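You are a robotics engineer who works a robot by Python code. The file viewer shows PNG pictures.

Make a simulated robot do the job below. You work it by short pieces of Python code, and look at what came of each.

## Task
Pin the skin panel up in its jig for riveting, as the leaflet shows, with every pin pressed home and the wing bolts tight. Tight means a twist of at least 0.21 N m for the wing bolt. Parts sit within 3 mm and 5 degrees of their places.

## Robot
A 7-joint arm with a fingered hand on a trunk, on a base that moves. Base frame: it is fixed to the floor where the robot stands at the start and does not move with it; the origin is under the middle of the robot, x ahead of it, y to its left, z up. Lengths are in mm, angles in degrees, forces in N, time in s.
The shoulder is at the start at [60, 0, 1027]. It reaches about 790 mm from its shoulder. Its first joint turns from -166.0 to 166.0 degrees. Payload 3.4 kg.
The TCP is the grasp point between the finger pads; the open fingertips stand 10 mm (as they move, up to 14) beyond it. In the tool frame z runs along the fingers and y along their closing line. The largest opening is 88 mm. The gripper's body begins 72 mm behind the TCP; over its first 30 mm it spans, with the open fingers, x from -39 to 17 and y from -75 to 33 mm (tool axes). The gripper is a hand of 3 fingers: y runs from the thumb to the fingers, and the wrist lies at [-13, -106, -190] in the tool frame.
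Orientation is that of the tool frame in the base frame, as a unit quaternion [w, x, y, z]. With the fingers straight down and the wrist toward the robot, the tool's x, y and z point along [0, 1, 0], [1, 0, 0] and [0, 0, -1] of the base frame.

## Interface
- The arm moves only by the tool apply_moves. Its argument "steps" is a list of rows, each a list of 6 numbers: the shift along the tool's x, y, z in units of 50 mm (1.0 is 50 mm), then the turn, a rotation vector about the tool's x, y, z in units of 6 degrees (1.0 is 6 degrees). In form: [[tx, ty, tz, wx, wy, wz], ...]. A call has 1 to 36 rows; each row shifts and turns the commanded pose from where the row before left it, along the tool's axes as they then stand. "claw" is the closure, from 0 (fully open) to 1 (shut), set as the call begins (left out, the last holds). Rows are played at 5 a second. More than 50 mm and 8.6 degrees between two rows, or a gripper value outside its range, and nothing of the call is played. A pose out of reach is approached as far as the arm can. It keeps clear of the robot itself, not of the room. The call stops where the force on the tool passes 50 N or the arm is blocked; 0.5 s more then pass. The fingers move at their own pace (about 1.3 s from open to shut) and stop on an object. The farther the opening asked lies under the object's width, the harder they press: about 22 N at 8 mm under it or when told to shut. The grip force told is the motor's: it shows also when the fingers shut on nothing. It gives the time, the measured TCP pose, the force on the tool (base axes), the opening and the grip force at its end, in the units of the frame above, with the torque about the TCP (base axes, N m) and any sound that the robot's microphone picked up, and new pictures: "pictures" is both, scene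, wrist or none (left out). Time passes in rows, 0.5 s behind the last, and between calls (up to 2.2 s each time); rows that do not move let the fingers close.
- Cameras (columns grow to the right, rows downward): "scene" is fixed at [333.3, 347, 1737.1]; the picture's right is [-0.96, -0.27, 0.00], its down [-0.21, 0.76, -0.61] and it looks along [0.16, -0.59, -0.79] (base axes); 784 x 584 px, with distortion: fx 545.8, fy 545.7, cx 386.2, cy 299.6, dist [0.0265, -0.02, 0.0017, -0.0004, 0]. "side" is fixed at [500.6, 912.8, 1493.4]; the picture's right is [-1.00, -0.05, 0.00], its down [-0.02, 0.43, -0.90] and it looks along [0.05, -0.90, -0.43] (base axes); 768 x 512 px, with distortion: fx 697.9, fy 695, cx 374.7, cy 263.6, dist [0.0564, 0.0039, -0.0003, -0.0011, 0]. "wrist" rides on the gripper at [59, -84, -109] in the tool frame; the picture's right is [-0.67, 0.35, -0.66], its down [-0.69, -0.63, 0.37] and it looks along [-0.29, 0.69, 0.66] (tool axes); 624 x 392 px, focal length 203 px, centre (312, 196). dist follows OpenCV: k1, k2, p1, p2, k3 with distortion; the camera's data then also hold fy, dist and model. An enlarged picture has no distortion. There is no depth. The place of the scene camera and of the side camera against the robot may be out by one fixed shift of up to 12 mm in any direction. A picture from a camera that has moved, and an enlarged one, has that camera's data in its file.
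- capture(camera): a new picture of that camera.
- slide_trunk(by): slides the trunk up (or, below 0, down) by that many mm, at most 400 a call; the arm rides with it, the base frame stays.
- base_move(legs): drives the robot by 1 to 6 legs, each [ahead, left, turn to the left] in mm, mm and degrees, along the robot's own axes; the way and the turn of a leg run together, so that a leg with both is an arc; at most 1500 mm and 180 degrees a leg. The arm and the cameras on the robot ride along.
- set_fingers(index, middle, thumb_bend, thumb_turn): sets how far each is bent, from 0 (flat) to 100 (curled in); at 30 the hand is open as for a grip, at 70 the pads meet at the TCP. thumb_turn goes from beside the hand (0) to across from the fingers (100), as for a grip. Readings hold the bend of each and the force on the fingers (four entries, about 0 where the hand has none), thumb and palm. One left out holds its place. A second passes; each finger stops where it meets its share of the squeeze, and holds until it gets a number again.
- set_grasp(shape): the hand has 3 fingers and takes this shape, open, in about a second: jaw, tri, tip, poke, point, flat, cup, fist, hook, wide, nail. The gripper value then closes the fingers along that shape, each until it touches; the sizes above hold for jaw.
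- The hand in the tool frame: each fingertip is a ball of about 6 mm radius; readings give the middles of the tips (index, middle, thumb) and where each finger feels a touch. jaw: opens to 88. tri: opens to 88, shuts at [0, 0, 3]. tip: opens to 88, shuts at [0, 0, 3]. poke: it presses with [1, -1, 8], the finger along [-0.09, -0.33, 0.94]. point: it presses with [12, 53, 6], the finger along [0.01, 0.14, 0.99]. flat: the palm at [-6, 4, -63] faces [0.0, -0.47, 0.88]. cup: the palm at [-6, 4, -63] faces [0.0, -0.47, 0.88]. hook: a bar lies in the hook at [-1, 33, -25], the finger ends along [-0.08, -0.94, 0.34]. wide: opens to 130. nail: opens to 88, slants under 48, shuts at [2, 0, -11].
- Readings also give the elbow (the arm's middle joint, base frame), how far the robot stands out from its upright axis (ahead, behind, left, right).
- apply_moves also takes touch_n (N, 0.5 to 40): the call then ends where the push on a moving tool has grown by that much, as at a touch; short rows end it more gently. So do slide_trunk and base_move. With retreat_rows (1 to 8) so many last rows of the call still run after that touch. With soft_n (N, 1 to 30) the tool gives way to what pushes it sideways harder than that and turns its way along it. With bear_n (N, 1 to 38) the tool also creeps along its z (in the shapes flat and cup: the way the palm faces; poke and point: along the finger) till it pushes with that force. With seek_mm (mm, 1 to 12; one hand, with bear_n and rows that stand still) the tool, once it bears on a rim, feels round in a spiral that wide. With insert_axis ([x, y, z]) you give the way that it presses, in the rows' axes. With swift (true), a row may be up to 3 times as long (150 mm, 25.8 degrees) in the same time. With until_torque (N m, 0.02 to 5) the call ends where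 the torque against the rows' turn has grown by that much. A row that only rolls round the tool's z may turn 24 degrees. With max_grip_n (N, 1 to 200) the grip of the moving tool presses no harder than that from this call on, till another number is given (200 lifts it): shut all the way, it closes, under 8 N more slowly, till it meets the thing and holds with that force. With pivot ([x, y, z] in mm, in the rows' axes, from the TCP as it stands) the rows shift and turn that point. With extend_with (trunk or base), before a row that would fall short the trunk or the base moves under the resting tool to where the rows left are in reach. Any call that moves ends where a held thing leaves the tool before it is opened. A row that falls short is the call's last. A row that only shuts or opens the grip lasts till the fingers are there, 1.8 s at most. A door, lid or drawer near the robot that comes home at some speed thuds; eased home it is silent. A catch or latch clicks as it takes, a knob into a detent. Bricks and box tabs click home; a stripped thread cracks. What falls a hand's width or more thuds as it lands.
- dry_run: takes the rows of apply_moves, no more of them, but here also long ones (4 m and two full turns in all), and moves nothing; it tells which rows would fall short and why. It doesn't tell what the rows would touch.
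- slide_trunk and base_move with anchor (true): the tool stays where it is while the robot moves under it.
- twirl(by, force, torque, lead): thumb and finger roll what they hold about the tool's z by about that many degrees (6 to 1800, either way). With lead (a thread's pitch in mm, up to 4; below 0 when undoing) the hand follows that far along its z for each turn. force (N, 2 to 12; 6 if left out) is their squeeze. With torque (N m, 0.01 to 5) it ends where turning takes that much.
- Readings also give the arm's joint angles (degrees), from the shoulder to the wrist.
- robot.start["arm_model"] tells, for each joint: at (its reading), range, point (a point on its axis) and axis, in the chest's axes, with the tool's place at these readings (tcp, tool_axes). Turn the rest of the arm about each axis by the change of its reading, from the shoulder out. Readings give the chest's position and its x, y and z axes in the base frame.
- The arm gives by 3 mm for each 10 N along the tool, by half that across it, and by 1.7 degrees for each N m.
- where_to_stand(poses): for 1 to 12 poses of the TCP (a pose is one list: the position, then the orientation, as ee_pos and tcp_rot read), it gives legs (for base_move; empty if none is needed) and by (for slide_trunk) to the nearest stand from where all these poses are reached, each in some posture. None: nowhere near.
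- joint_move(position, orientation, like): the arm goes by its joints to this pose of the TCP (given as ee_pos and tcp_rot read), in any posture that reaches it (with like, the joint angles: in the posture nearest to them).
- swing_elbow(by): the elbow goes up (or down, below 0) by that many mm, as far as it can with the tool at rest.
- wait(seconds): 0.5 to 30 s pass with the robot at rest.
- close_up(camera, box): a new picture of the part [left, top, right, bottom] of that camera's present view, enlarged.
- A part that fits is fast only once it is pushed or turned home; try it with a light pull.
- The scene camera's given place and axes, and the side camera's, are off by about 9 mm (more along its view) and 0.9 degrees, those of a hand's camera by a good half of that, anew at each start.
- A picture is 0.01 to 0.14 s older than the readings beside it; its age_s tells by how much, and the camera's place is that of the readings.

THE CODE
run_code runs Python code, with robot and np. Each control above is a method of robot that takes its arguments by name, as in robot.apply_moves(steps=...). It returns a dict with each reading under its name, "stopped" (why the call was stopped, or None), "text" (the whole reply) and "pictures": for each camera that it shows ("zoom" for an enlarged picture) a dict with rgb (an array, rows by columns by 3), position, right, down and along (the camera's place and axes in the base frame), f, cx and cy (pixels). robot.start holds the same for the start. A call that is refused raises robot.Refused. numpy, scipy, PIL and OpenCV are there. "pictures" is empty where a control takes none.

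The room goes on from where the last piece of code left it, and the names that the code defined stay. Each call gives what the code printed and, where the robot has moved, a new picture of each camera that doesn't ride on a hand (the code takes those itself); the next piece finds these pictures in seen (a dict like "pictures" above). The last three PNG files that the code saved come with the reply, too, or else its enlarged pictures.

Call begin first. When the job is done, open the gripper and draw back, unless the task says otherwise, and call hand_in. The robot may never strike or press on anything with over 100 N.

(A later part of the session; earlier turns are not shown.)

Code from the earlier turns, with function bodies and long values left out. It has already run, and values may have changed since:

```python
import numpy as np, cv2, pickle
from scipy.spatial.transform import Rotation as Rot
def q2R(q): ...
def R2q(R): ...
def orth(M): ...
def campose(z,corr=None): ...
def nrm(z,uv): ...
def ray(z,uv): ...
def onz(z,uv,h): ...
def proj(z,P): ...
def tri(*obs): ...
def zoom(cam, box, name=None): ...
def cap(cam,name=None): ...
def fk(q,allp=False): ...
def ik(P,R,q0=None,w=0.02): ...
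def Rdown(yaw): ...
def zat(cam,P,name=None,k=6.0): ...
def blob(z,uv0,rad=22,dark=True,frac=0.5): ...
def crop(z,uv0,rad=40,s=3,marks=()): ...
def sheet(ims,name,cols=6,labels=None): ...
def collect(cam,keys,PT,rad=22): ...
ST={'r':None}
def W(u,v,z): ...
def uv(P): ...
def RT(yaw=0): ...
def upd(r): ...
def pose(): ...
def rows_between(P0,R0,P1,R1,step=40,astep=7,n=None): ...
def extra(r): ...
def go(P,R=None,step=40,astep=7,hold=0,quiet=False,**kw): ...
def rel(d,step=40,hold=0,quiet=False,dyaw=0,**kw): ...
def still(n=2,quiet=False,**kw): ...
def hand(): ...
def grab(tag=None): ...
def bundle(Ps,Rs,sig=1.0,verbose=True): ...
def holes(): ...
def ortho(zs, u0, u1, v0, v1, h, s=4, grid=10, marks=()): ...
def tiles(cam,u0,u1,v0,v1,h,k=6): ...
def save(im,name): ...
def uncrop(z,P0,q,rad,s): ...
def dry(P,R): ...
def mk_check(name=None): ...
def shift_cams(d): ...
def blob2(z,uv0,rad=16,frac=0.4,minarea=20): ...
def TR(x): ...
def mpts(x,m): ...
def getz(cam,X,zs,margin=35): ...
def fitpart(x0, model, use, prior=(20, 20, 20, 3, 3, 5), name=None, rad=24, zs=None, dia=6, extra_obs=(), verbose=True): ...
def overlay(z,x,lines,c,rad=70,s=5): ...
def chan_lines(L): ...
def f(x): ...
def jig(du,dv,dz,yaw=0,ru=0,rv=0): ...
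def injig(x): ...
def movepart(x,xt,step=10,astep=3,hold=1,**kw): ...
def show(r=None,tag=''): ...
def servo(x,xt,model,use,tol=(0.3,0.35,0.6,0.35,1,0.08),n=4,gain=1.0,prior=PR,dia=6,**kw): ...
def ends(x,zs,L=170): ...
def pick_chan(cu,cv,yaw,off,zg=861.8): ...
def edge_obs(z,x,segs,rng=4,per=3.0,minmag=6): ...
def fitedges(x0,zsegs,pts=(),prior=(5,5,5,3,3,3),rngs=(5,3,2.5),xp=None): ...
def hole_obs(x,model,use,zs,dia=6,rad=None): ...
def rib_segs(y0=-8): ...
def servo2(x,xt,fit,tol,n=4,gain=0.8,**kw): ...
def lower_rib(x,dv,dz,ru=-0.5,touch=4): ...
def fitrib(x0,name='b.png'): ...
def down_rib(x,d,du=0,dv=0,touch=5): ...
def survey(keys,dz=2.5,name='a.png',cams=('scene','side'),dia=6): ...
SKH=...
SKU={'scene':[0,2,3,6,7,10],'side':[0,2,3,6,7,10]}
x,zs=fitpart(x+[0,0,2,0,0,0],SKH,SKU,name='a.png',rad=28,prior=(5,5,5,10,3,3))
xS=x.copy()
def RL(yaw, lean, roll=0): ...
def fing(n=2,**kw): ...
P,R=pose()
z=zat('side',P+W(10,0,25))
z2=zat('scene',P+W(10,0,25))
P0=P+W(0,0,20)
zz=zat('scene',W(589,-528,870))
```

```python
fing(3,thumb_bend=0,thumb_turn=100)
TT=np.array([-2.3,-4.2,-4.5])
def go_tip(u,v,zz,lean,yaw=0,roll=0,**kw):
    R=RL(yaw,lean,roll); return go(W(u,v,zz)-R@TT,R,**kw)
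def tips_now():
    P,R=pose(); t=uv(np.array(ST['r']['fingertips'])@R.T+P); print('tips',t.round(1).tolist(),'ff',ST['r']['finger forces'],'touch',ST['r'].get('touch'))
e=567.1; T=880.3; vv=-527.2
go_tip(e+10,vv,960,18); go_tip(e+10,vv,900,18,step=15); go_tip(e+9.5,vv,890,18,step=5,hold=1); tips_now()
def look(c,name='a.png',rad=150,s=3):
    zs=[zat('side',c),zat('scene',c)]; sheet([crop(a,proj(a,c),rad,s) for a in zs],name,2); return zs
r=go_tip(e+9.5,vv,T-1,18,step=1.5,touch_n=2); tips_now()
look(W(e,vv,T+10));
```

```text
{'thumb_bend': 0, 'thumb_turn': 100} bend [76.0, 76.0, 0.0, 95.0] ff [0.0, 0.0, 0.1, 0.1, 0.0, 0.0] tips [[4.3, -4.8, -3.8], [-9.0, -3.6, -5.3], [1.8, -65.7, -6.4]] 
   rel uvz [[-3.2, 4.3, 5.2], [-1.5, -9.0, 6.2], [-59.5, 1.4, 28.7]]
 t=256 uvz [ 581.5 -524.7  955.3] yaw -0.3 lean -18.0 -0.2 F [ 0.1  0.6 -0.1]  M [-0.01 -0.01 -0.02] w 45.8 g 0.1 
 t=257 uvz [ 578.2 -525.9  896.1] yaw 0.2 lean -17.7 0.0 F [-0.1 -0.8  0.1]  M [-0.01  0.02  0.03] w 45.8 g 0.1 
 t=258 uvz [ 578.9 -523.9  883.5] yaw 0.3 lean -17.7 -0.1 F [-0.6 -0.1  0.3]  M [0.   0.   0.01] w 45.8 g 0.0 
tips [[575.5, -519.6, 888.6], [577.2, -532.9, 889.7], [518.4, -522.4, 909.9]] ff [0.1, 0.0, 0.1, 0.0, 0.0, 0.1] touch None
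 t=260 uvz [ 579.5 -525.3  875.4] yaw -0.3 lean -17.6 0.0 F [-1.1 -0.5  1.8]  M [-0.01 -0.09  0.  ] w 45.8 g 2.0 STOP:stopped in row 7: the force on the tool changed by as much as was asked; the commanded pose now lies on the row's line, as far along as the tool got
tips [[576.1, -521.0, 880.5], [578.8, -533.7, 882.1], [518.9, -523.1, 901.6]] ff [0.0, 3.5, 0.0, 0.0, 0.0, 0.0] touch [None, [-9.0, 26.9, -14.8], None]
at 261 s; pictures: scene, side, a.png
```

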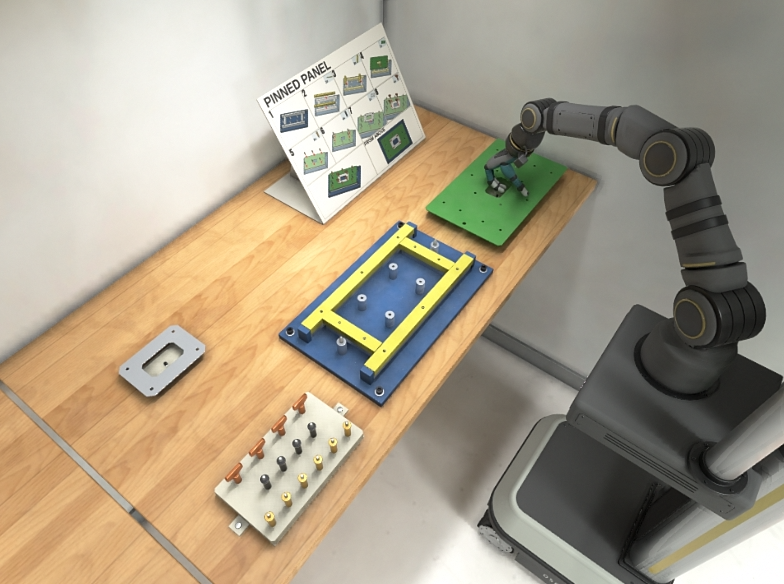

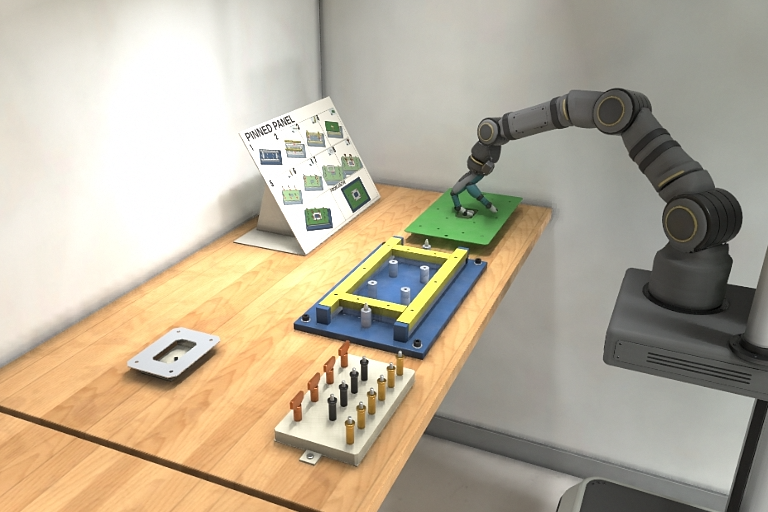

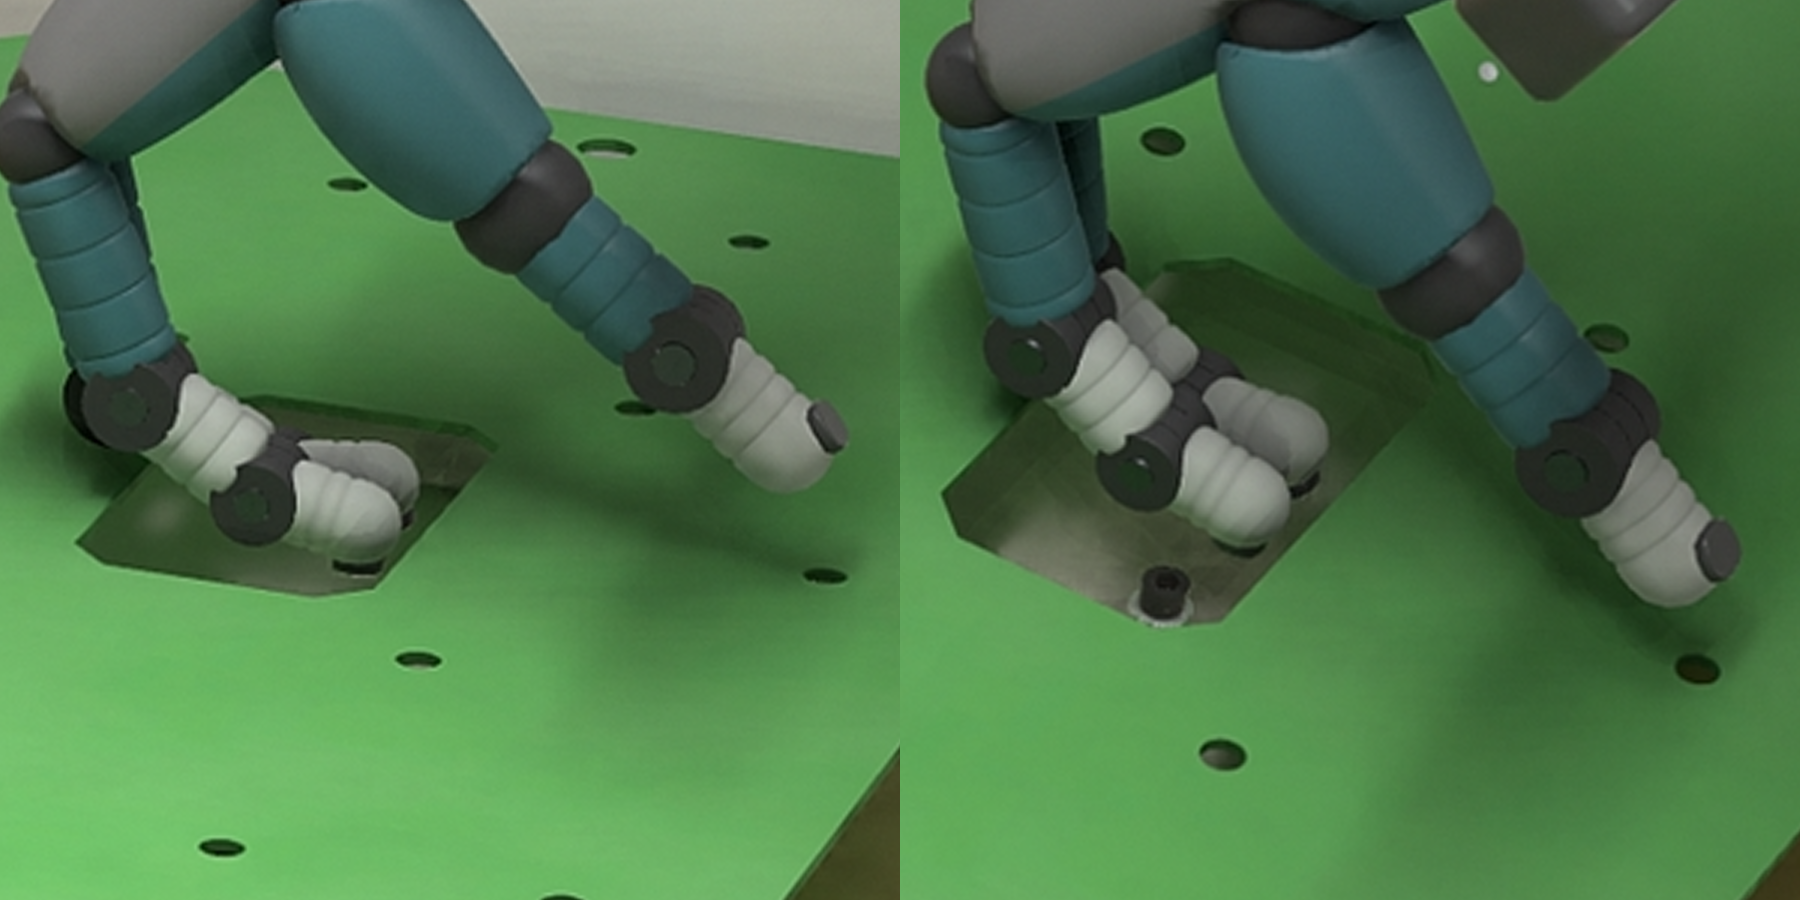

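```python
go_tip(e+9,vv,T+10,10,step=3,astep=2)
fing(2,index=71,middle=71)
def setTT():
    global TT
    TT=np.array(ST['r']['fingertips'])[:2].mean(0)
setTT(); print(TT)
for (du,dz,l) in [(11,6,10),(10.5,-3,10),(5,-9.5,10),(-2,-13,14),(-5,-15,22)]:
    r=go_tip(e+du,vv,T+dz,l,step=1.5,astep=1.2,touch_n=2.5); tips_now()
    if r['stopped']: break
look(W(e,vv,T+10));
```

```text
t=262 uvz [ 579.1 -523.6  886.6] yaw 0.0 lean -9.8 0.3 F [-0.1 -0.8  0.3]  M [-0.02  0.   -0.04] w 45.8 g 0.1 
{'index': 71, 'middle': 71} bend [71.0, 71.0, 0.0, 96.0] ff [0.0, 0.1, 0.0, 0.0, 0.0, 0.0] tips [[4.7, 3.9, 2.6], [-8.6, 4.3, 1.5], [2.0, -65.4, -6.3]] 
   rel uvz [[3.4, 4.7, -3.2], [4.0, -8.6, -2.3], [-63.4, 1.9, 17.4]]
[-1.95  4.1   2.05]
 t=265 uvz [ 575.  -524.6  889.8] yaw 0.2 lean -10.0 -0.1 F [0.4 0.1 0.5]  M [ 0.07 -0.01 -0.01] w 54.9 g 0.0 
tips [[578.4, -519.9, 886.6], [579.0, -533.2, 887.6], [511.7, -522.7, 907.4]] ff [0.0, 0.0, 0.0, 0.0, 0.1, 0.1] touch None
 t=267 uvz [ 572.9 -525.2  878.8] yaw 0.2 lean -10.2 -0.1 F [ 0.1 -0.5  0.6]  M [ 0.01 -0.04 -0.02] w 54.9 g 0.1 
tips [[576.2, -520.5, 875.5], [576.9, -533.8, 876.6], [509.6, -523.3, 896.6]] ff [0.1, 0.0, 0.0, 0.1, 0.0, 0.0] touch None
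 t=268 uvz [ 569.4 -526.5  873.6] yaw -0.3 lean -9.5 -0.1 F [ 0.1  1.3 -0.7]  M [-0.01 -0.   -0.01] w 54.9 g 0.0 
tips [[572.9, -521.8, 870.4], [573.4, -535.1, 871.4], [506.0, -524.1, 890.7]] ff [0.0, 0.0, 0.0, 0.1, 0.1, 0.1] touch None
 t=270 uvz [ 561.2 -524.6  869.7] yaw 0.2 lean -13.8 0.1 F [ 0.1  1.3 -0.5]  M [-0.01 -0.01 -0.01] w 54.9 g 0.0 
tips [[564.3, -519.8, 866.2], [565.0, -533.1, 867.2], [499.2, -522.8, 891.6]] ff [0.1, 0.1, 0.0, 0.0, 0.0, 0.0] touch None
 t=272 uvz [ 559.1 -524.5  869. ] yaw 0.0 lean -21.4 -0.1 F [-1.1  0.5  0. ]  M [-0.03  0.04 -0.01] w 54.9 g 0.1 
tips [[561.8, -519.8, 865.1], [562.5, -533.1, 866.0], [500.8, -522.5, 899.3]] ff [0.0, 0.1, 0.0, 0.0, 0.0, 0.0] touch None
at 272 s; pictures: scene, side, a.png
```

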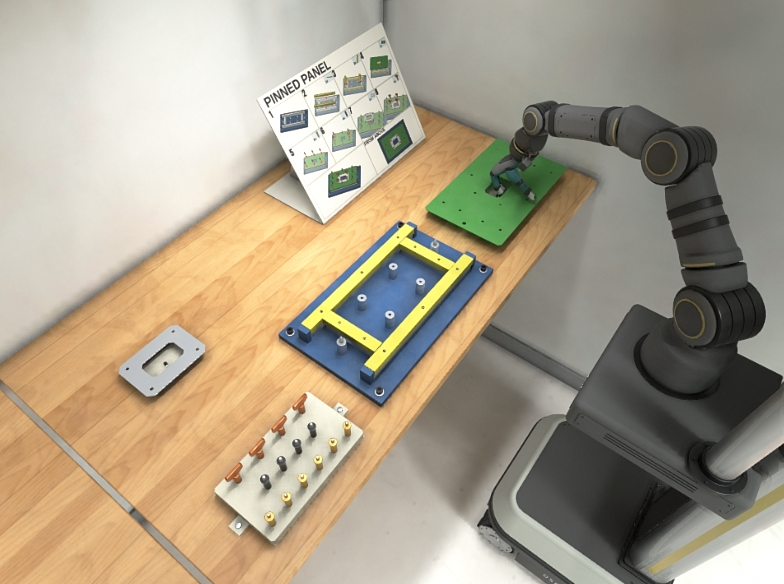

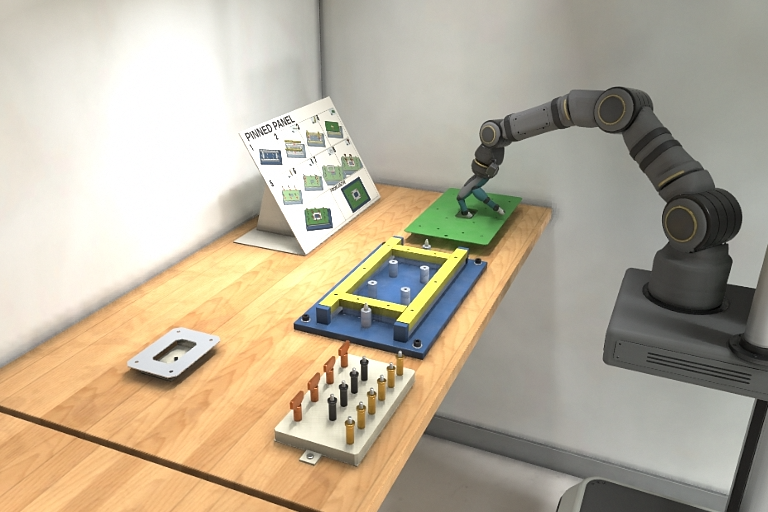

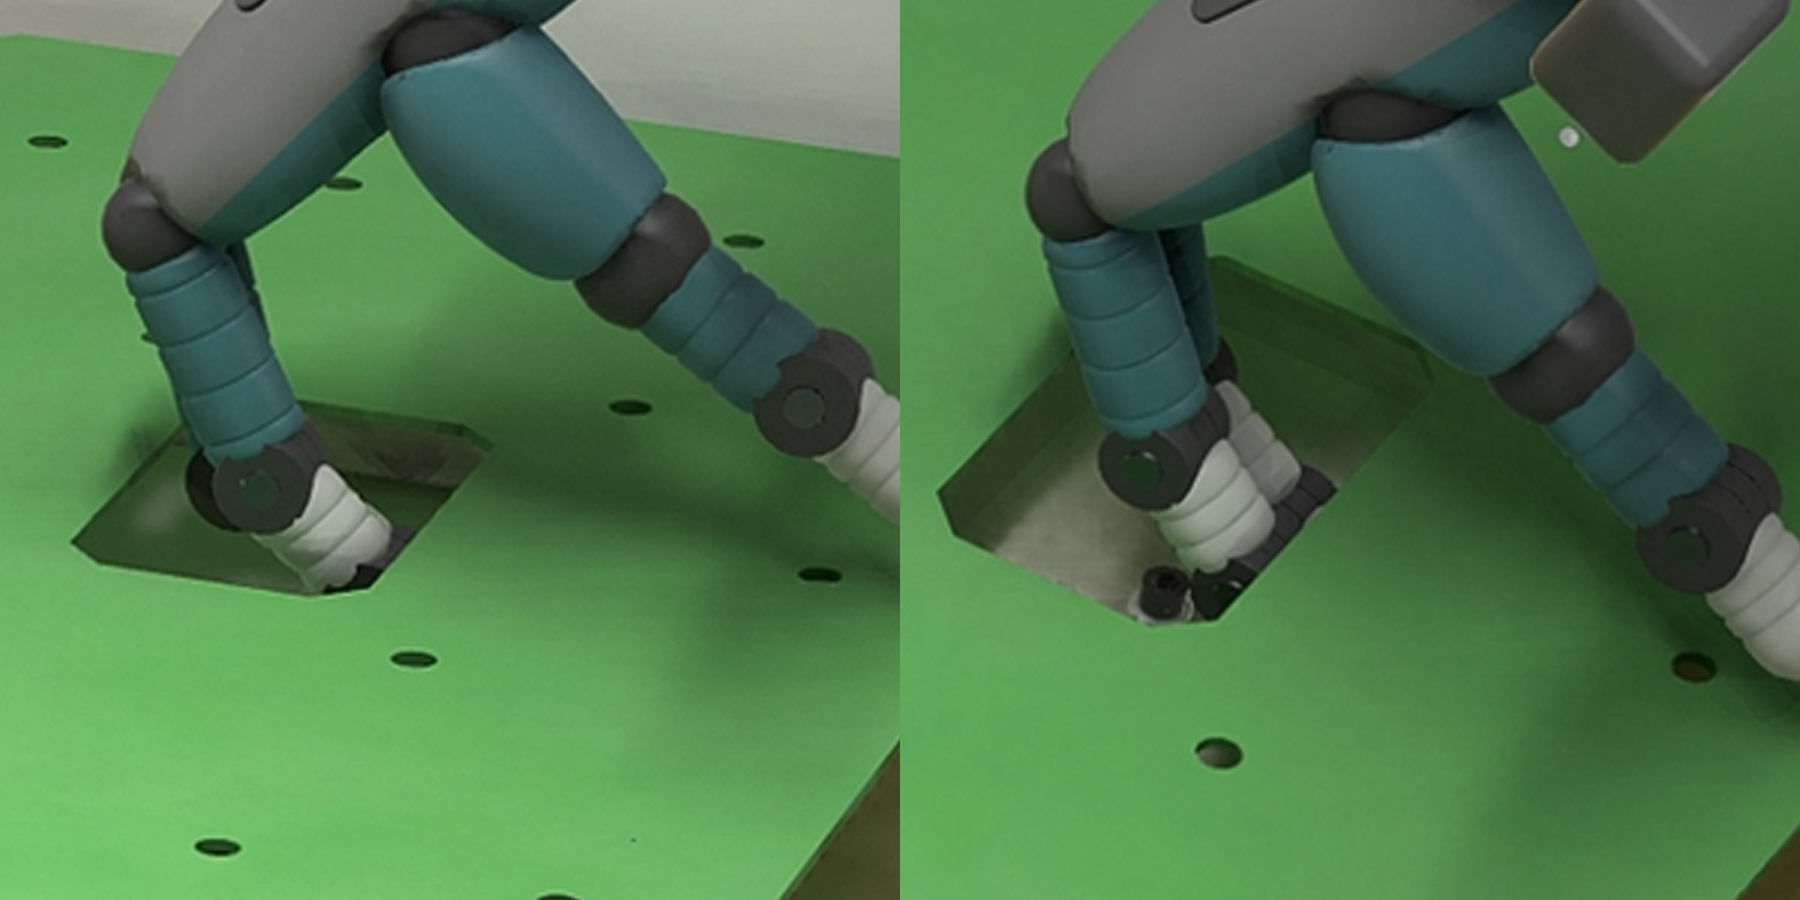

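```python
x,zs=fitpart(xS,SKH,SKU,name='b.png',rad=24,prior=(5,5,5,10,3,3)); e=x[0]-21-1.5
fing(1,index=73.5,middle=73.3); setTT(); tips_now()
r=go_tip(e-7.5,vv,T-14.5,23,step=1.5,astep=1.2,touch_n=2.5); tips_now()
fing(2,index=76,middle=75.6); setTT(); tips_now()
r=go_tip(e-11,vv,T-10,27,step=1.5,astep=1.0,touch_n=2.5,hold=2); tips_now()
look(W(e-10,vv,T+10));
```

```text
fit [ 590.48 -528.17  880.2     0.08   -0.15    0.07] n 12 of 12 maxres 0.54
{'index': 73.5, 'middle': 73.3} bend [73.0, 73.0, 0.0, 96.0] ff [0.2, 0.0, 0.1, 0.0, 0.0, 0.0] tips [[4.6, -0.1, 0.5], [-8.6, 1.3, -0.8], [2.7, -66.1, -5.6]] 
   rel uvz [[-0.3, 4.6, -0.4], [1.5, -8.6, 0.3], [-59.2, 2.7, 29.9]]
tips [[558.8, -519.8, 868.4], [560.6, -533.0, 869.1], [499.9, -521.7, 898.7]] ff [0.2, 0.0, 0.1, 0.0, 0.0, 0.0] touch None
 t=274 uvz [ 558.7 -526.6  866.4] yaw -0.4 lean -22.6 0.2 F [ 0.2  0.2 -0.4]  M [-0.01 -0.01 -0.03] w 51.0 g 0.1 
tips [[558.5, -522.0, 866.0], [560.2, -535.2, 866.6], [500.3, -523.4, 897.7]] ff [0.0, 0.0, 0.1, 0.0, 0.0, 0.0] touch None
{'index': 76, 'middle': 75.6} bend [76.0, 75.0, 0.0, 96.0] ff [0.1, 0.0, 0.0, 0.0, 0.0, 0.1] tips [[4.6, -4.7, -5.2], [-9.6, -1.9, -4.8], [2.7, -66.1, -5.6]] 
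   rel uvz [[-2.2, 4.6, 6.6], [0.1, -9.6, 5.2], [-58.5, 3.1, 31.3]]
tips [[556.5, -522.1, 872.9], [558.9, -536.3, 871.5], [500.3, -523.5, 897.6]] ff [0.1, 0.0, 0.0, 0.0, 0.0, 0.1] touch None
 t=277 uvz [ 560.1 -524.9  863.9] yaw 0.5 lean -25.9 -0.2 F [-0.2  0.2 -0. ] (mean) M [-0.01 -0.03 -0.01] w 45.6 g 0.1 
tips [[558.2, -520.3, 870.7], [560.7, -534.5, 869.0], [503.6, -522.7, 898.8]] ff [0.0, 0.1, 0.0, 0.1, 0.1, 0.0] touch None
at 277 s; pictures: scene, side, b.png, a.png
```

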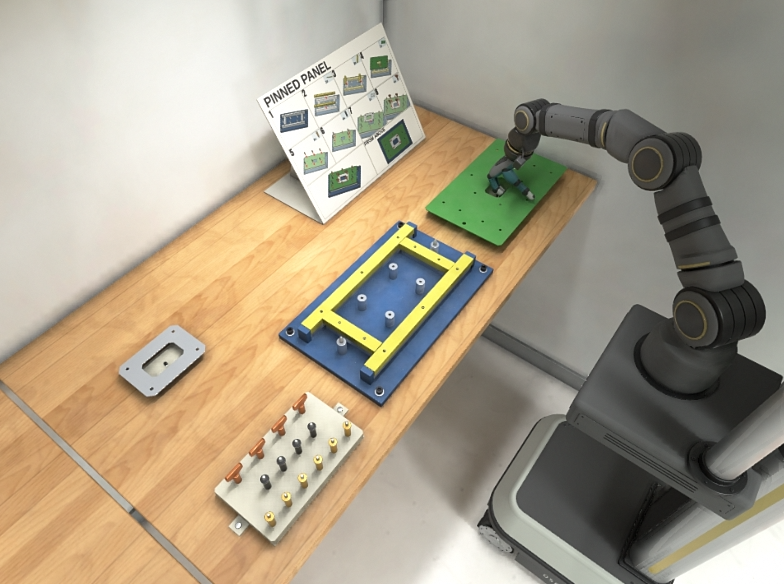

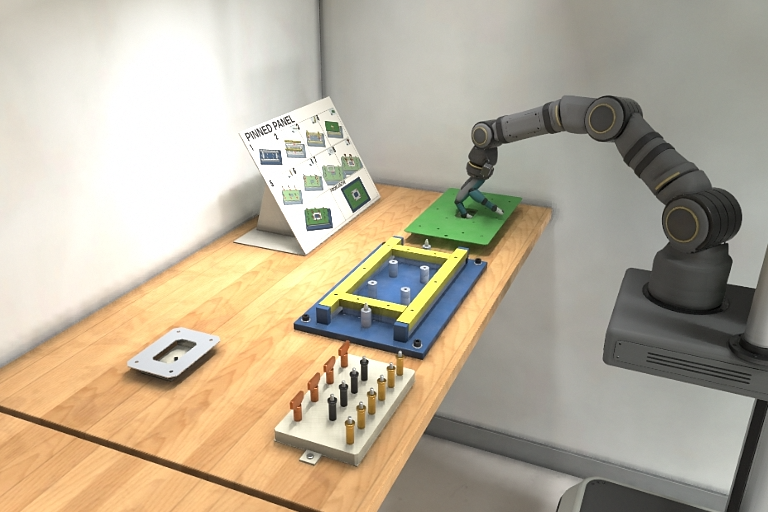

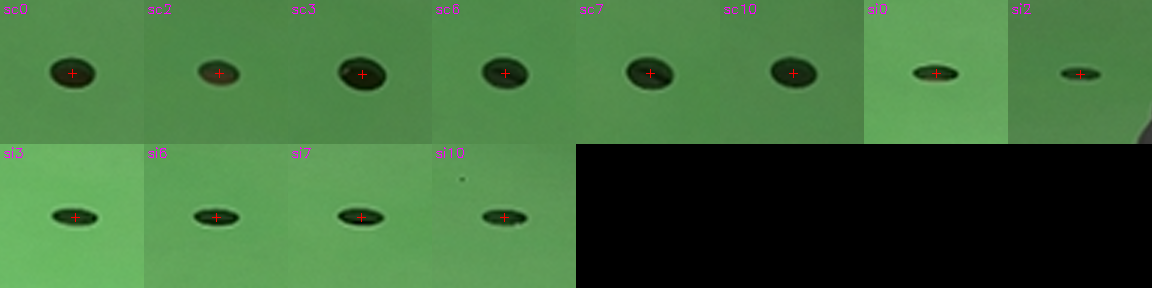

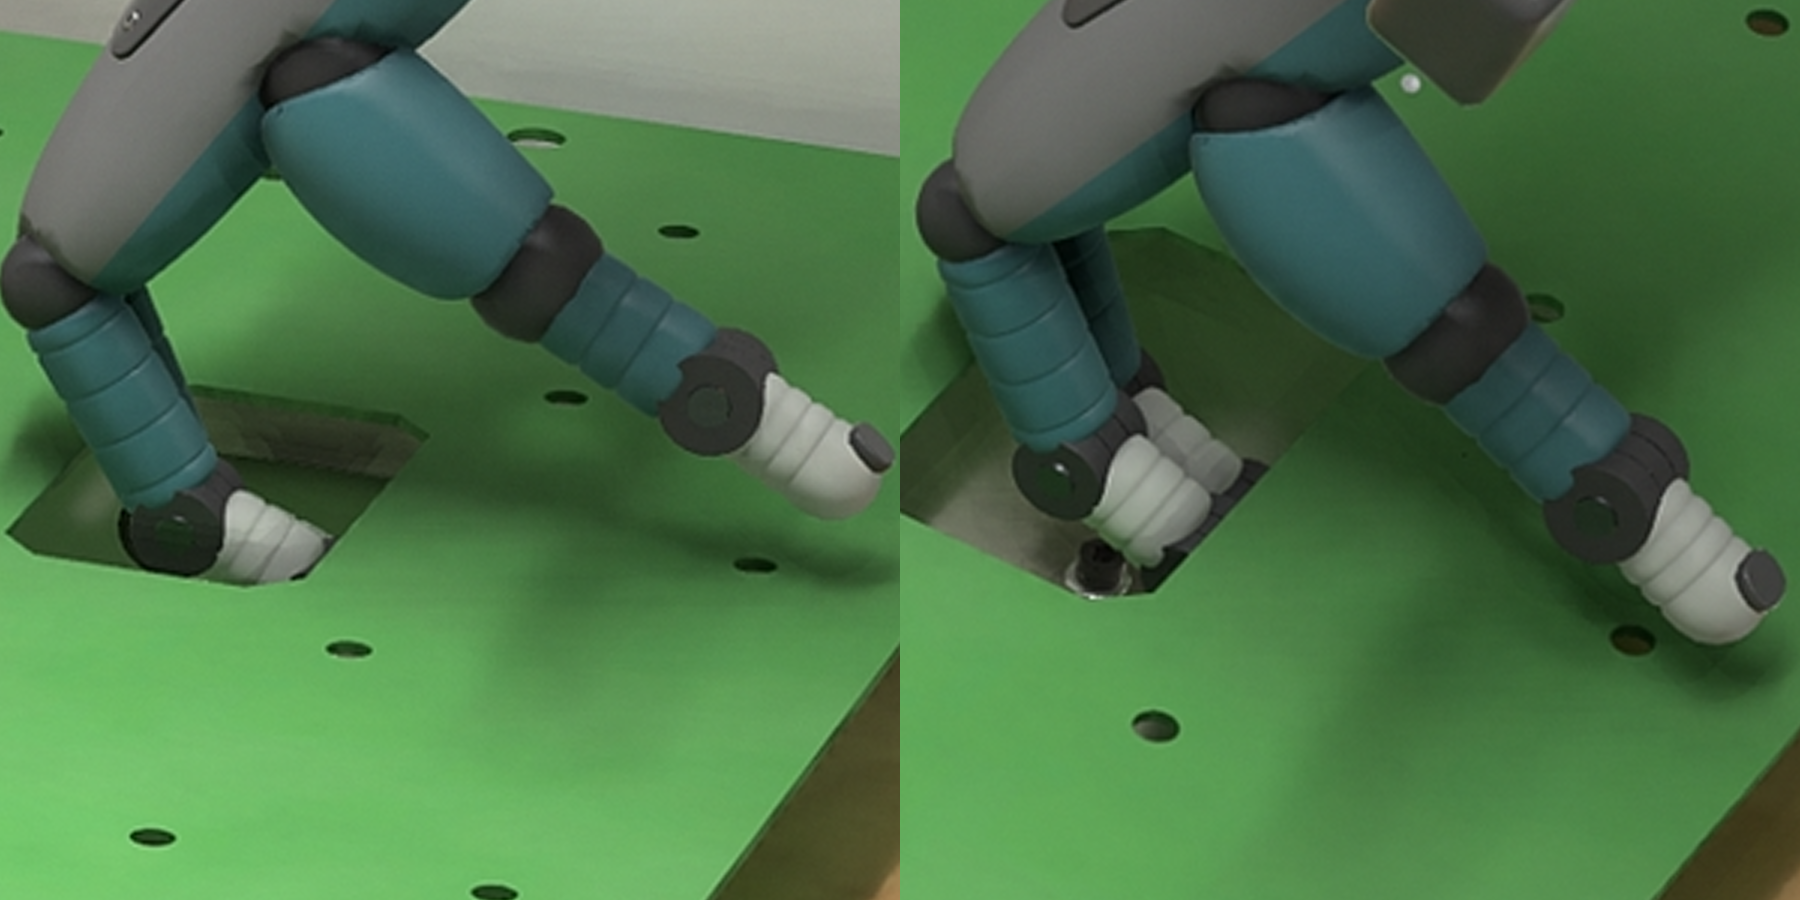

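```python
fing(2,middle=76.2,thumb_bend=20); tips_now()
r=rel([-1,0,3.5],step=1,hold=2); tips_now()
fing(2,thumb_bend=33); tips_now()
x,zs=fitpart(x,SKH,SKU,name='b.png',rad=24,prior=(5,5,5,10,10,3))
r=rel([0,0,4],step=1,hold=3); tips_now()
x,zs=fitpart(x+[0,0,1.5,0,1,0],SKH,SKU,name='b.png',rad=30,prior=(5,5,5,10,10,3))
look(W(e-10,vv,T+10));
```

```text
{'middle': 76.2, 'thumb_bend': 20} bend [76.0, 76.0, 21.0, 97.0] ff [0.0, 0.1, 0.0, 0.1, 0.0, 0.0] tips [[4.6, -4.7, -5.2], [-9.4, -3.1, -7.3], [1.2, -57.6, -0.5]] 
   rel uvz [[-1.9, 4.6, 6.8], [0.6, -9.4, 7.9], [-51.1, 0.7, 26.5]]
tips [[558.3, -520.2, 870.8], [560.8, -534.1, 871.9], [509.0, -524.0, 890.5]] ff [0.0, 0.1, 0.0, 0.1, 0.0, 0.0] touch None
 t=281 uvz [ 558.4 -524.4  868. ] yaw 0.5 lean -26.0 -0.1 F [ 0.6  0.  -0.8] (mean) M [0.02 0.02 0.04] w 36.6 g 1.1 
tips [[555.4, -520.1, 874.8], [557.6, -533.1, 875.3], [507.4, -523.7, 894.6]] ff [2.1, 0.2, 0.0, 0.0, 0.1, 0.0] touch [[3.5, 2.8, -15.2], None, None]
{'thumb_bend': 33} bend [75.0, 76.0, 34.0, 98.0] ff [0.0, 1.3, 0.0, 0.0, 1.7, 0.1] tips [[4.3, -0.7, -5.1], [-8.6, -4.1, -6.1], [0.2, -46.9, 1.7]] 
   rel uvz [[1.7, 4.3, 4.9], [-0.8, -8.6, 7.3], [-42.5, -0.2, 19.8]]
tips [[559.8, -520.7, 874.2], [557.3, -533.6, 876.6], [515.6, -525.2, 889.1]] ff [0.0, 1.3, 0.0, 0.0, 1.7, 0.1] touch [None, [-9.0, -6.0, -9.9], [-0.1, -43.7, 6.3]]
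fit [ 588.21 -527.85  880.22    0.07   -0.15    0.53] n 12 of 12 maxres 0.51
 t=285 uvz [ 557.9 -524.2  869.7] yaw 0.5 lean -26.0 -0.1 F [ 0.1 -0.2 -2.5] (mean) M [ 0.02  0.08 -0.02] w 27.6 g 2.4 STOP:stopped in row 6: the held thing left the tool; the commanded pose is now the measured one
tips [[555.2, -520.2, 875.5], [558.3, -533.4, 876.4], [515.0, -523.9, 889.7]] ff [1.3, 2.9, 0.0, 0.0, 1.1, 0.0] touch [[5.0, 1.2, -13.0], [-8.2, -4.8, -10.5], [0.7, -43.0, 7.3]]
fit [ 586.1  -528.37  881.25    0.09    1.04    1.64] n 12 of 12 maxres 1.51
at 285 s; pictures: scene, side, b.png, a.png
```

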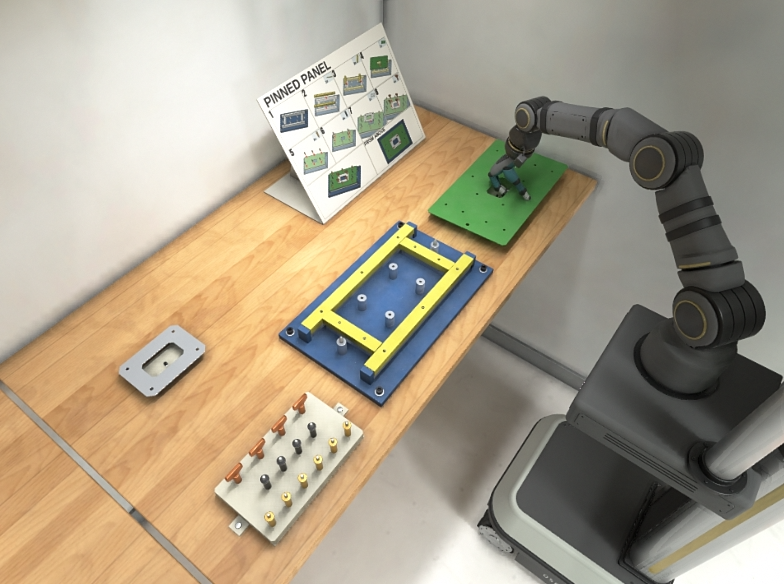

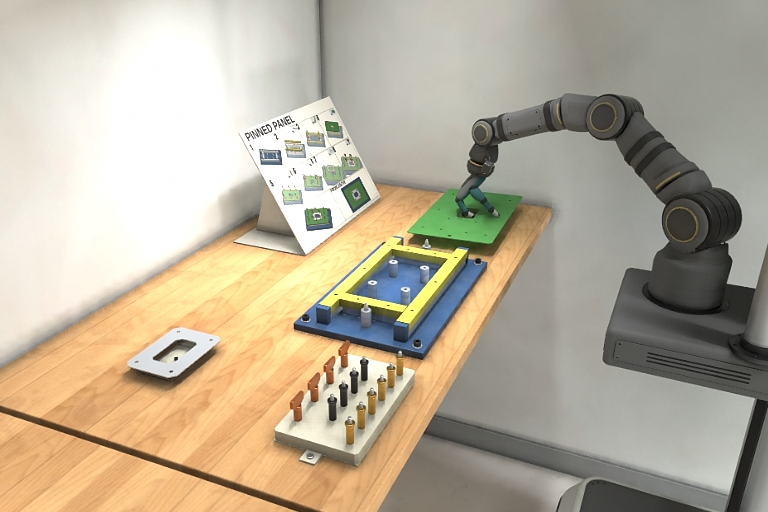

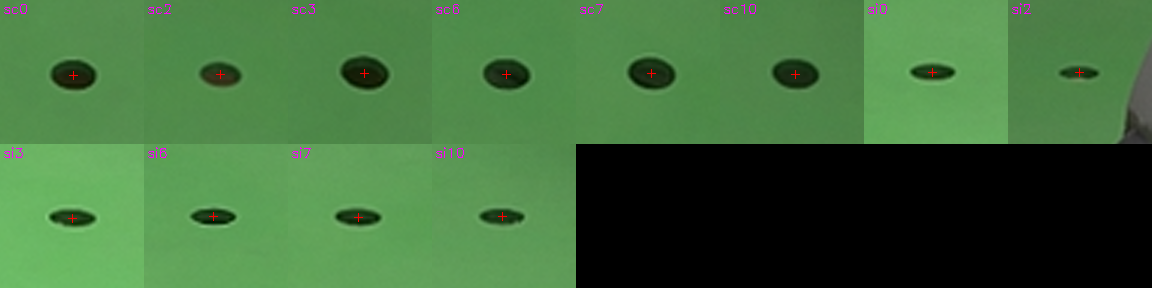

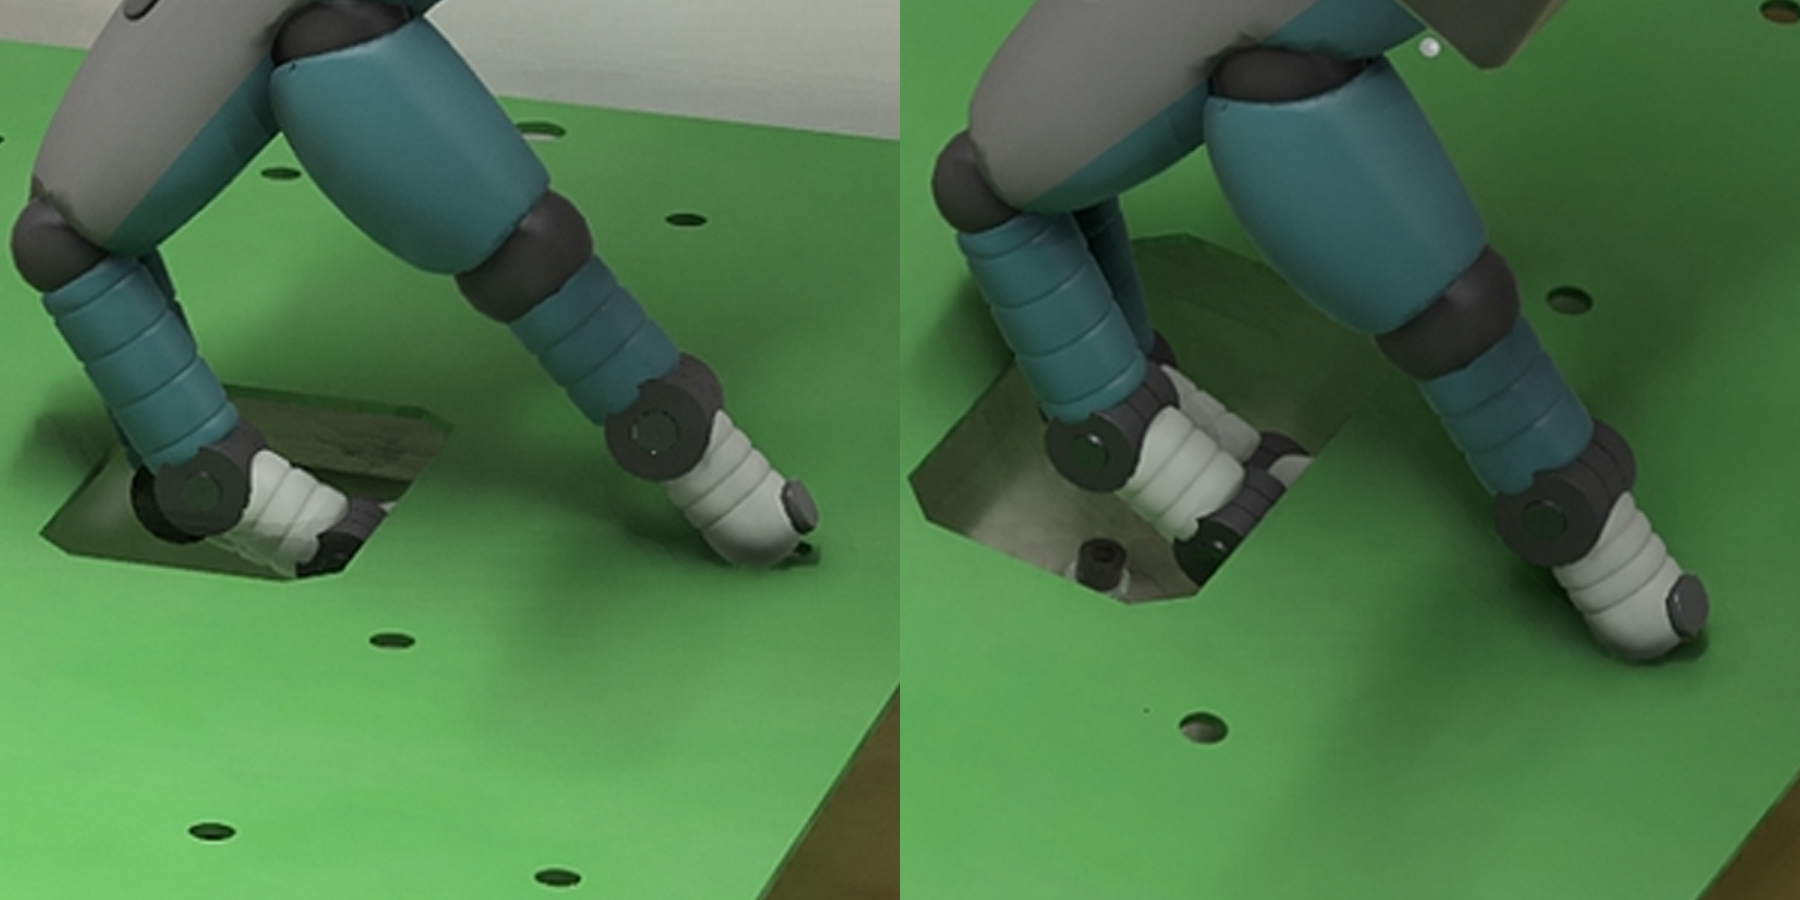

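```python
rel([0,0,-2.5],step=1,hold=1); tips_now()
fing(1,thumb_bend=24); 
rel([0,0,-4],step=1,hold=1); tips_now()
x,zs=fitpart(x-[0,0,1,0,1,0],SKH,SKU,name='b.png',rad=30,prior=(5,5,5,10,10,3)); e=x[0]-22.5; vv=x[1]+1
fing(1,index=76,middle=76); setTT()
r=go_tip(e-13,vv,T-9,33,yaw=x[5],step=1.5,astep=1.0,touch_n=2.5,hold=2); tips_now()
x,zs=fitpart(x,SKH,SKU,name='b.png',rad=30,prior=(5,5,5,10,10,3))
look(W(e-10,vv,T+10));
```

```text
t=286 uvz [ 557.3 -524.7  867.3] yaw 0.5 lean -26.1 -0.0 F [ 0.2 -0.2 -2.8]  M [ 0.04  0.14 -0.02] w 22.9 g 4.9 
tips [[551.9, -520.5, 874.0], [554.3, -532.4, 876.7], [515.5, -523.9, 884.7]] ff [1.5, 6.0, 0.1, 0.0, 3.4, 0.1] touch [[3.7, -2.3, -13.8], [-7.2, -8.2, -10.7], [1.0, -41.8, 6.2]]
{'thumb_bend': 24} bend [77.0, 77.0, 37.0, 99.0] ff [1.0, 1.4, 0.1, 0.0, 0.1, 0.0] tips [[3.7, -8.5, -5.9], [-8.2, -5.7, -6.9], [2.1, -55.0, -0.4]] 
   rel uvz [[-4.9, 3.6, 9.1], [-1.9, -8.2, 8.7], [-48.9, 1.7, 25.3]]
 t=288 uvz [ 558.  -522.8  865.8] yaw 0.5 lean -26.0 -0.2 F [-0.2  0.   0.4]  M [-0.01  0.02  0.  ] w 35.2 g 0.1 
tips [[556.8, -518.0, 871.2], [557.2, -531.5, 872.9], [509.3, -521.7, 890.2]] ff [0.0, 0.0, 0.1, 0.0, 0.1, 0.0] touch None
fit [ 588.63 -527.54  880.28    0.06   -0.17    3.23] n 12 of 12 maxres 0.72
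{'index': 76, 'middle': 76} bend [76.0, 76.0, 34.0, 97.0] ff [0.0, 0.0, 0.1, 0.0, 0.1, 0.0] tips [[4.8, -3.5, -4.3], [-8.7, -4.0, -5.9], [0.6, -55.4, 0.0]] 
   rel uvz [[-1.2, 4.8, 5.4], [-0.8, -8.7, 7.1], [-49.4, 0.1, 25.1]]
 t=291 uvz [ 553.1 -525.2  864.3] yaw 3.0 lean -31.1 -1.6 F [0.  0.3 0.2] (mean) M [ 0.04 -0.01  0.04] w 35.4 g 0.1 
tips [[552.2, -520.5, 869.8], [553.4, -533.9, 871.4], [506.6, -527.0, 894.4]] ff [0.1, 0.1, 0.0, 0.1, 0.0, 0.0] touch None
fit [ 588.61 -527.55  880.29    0.07   -0.15    3.21] n 12 of 12 maxres 0.40
at 291 s; pictures: scene, side, b.png, a.png
```

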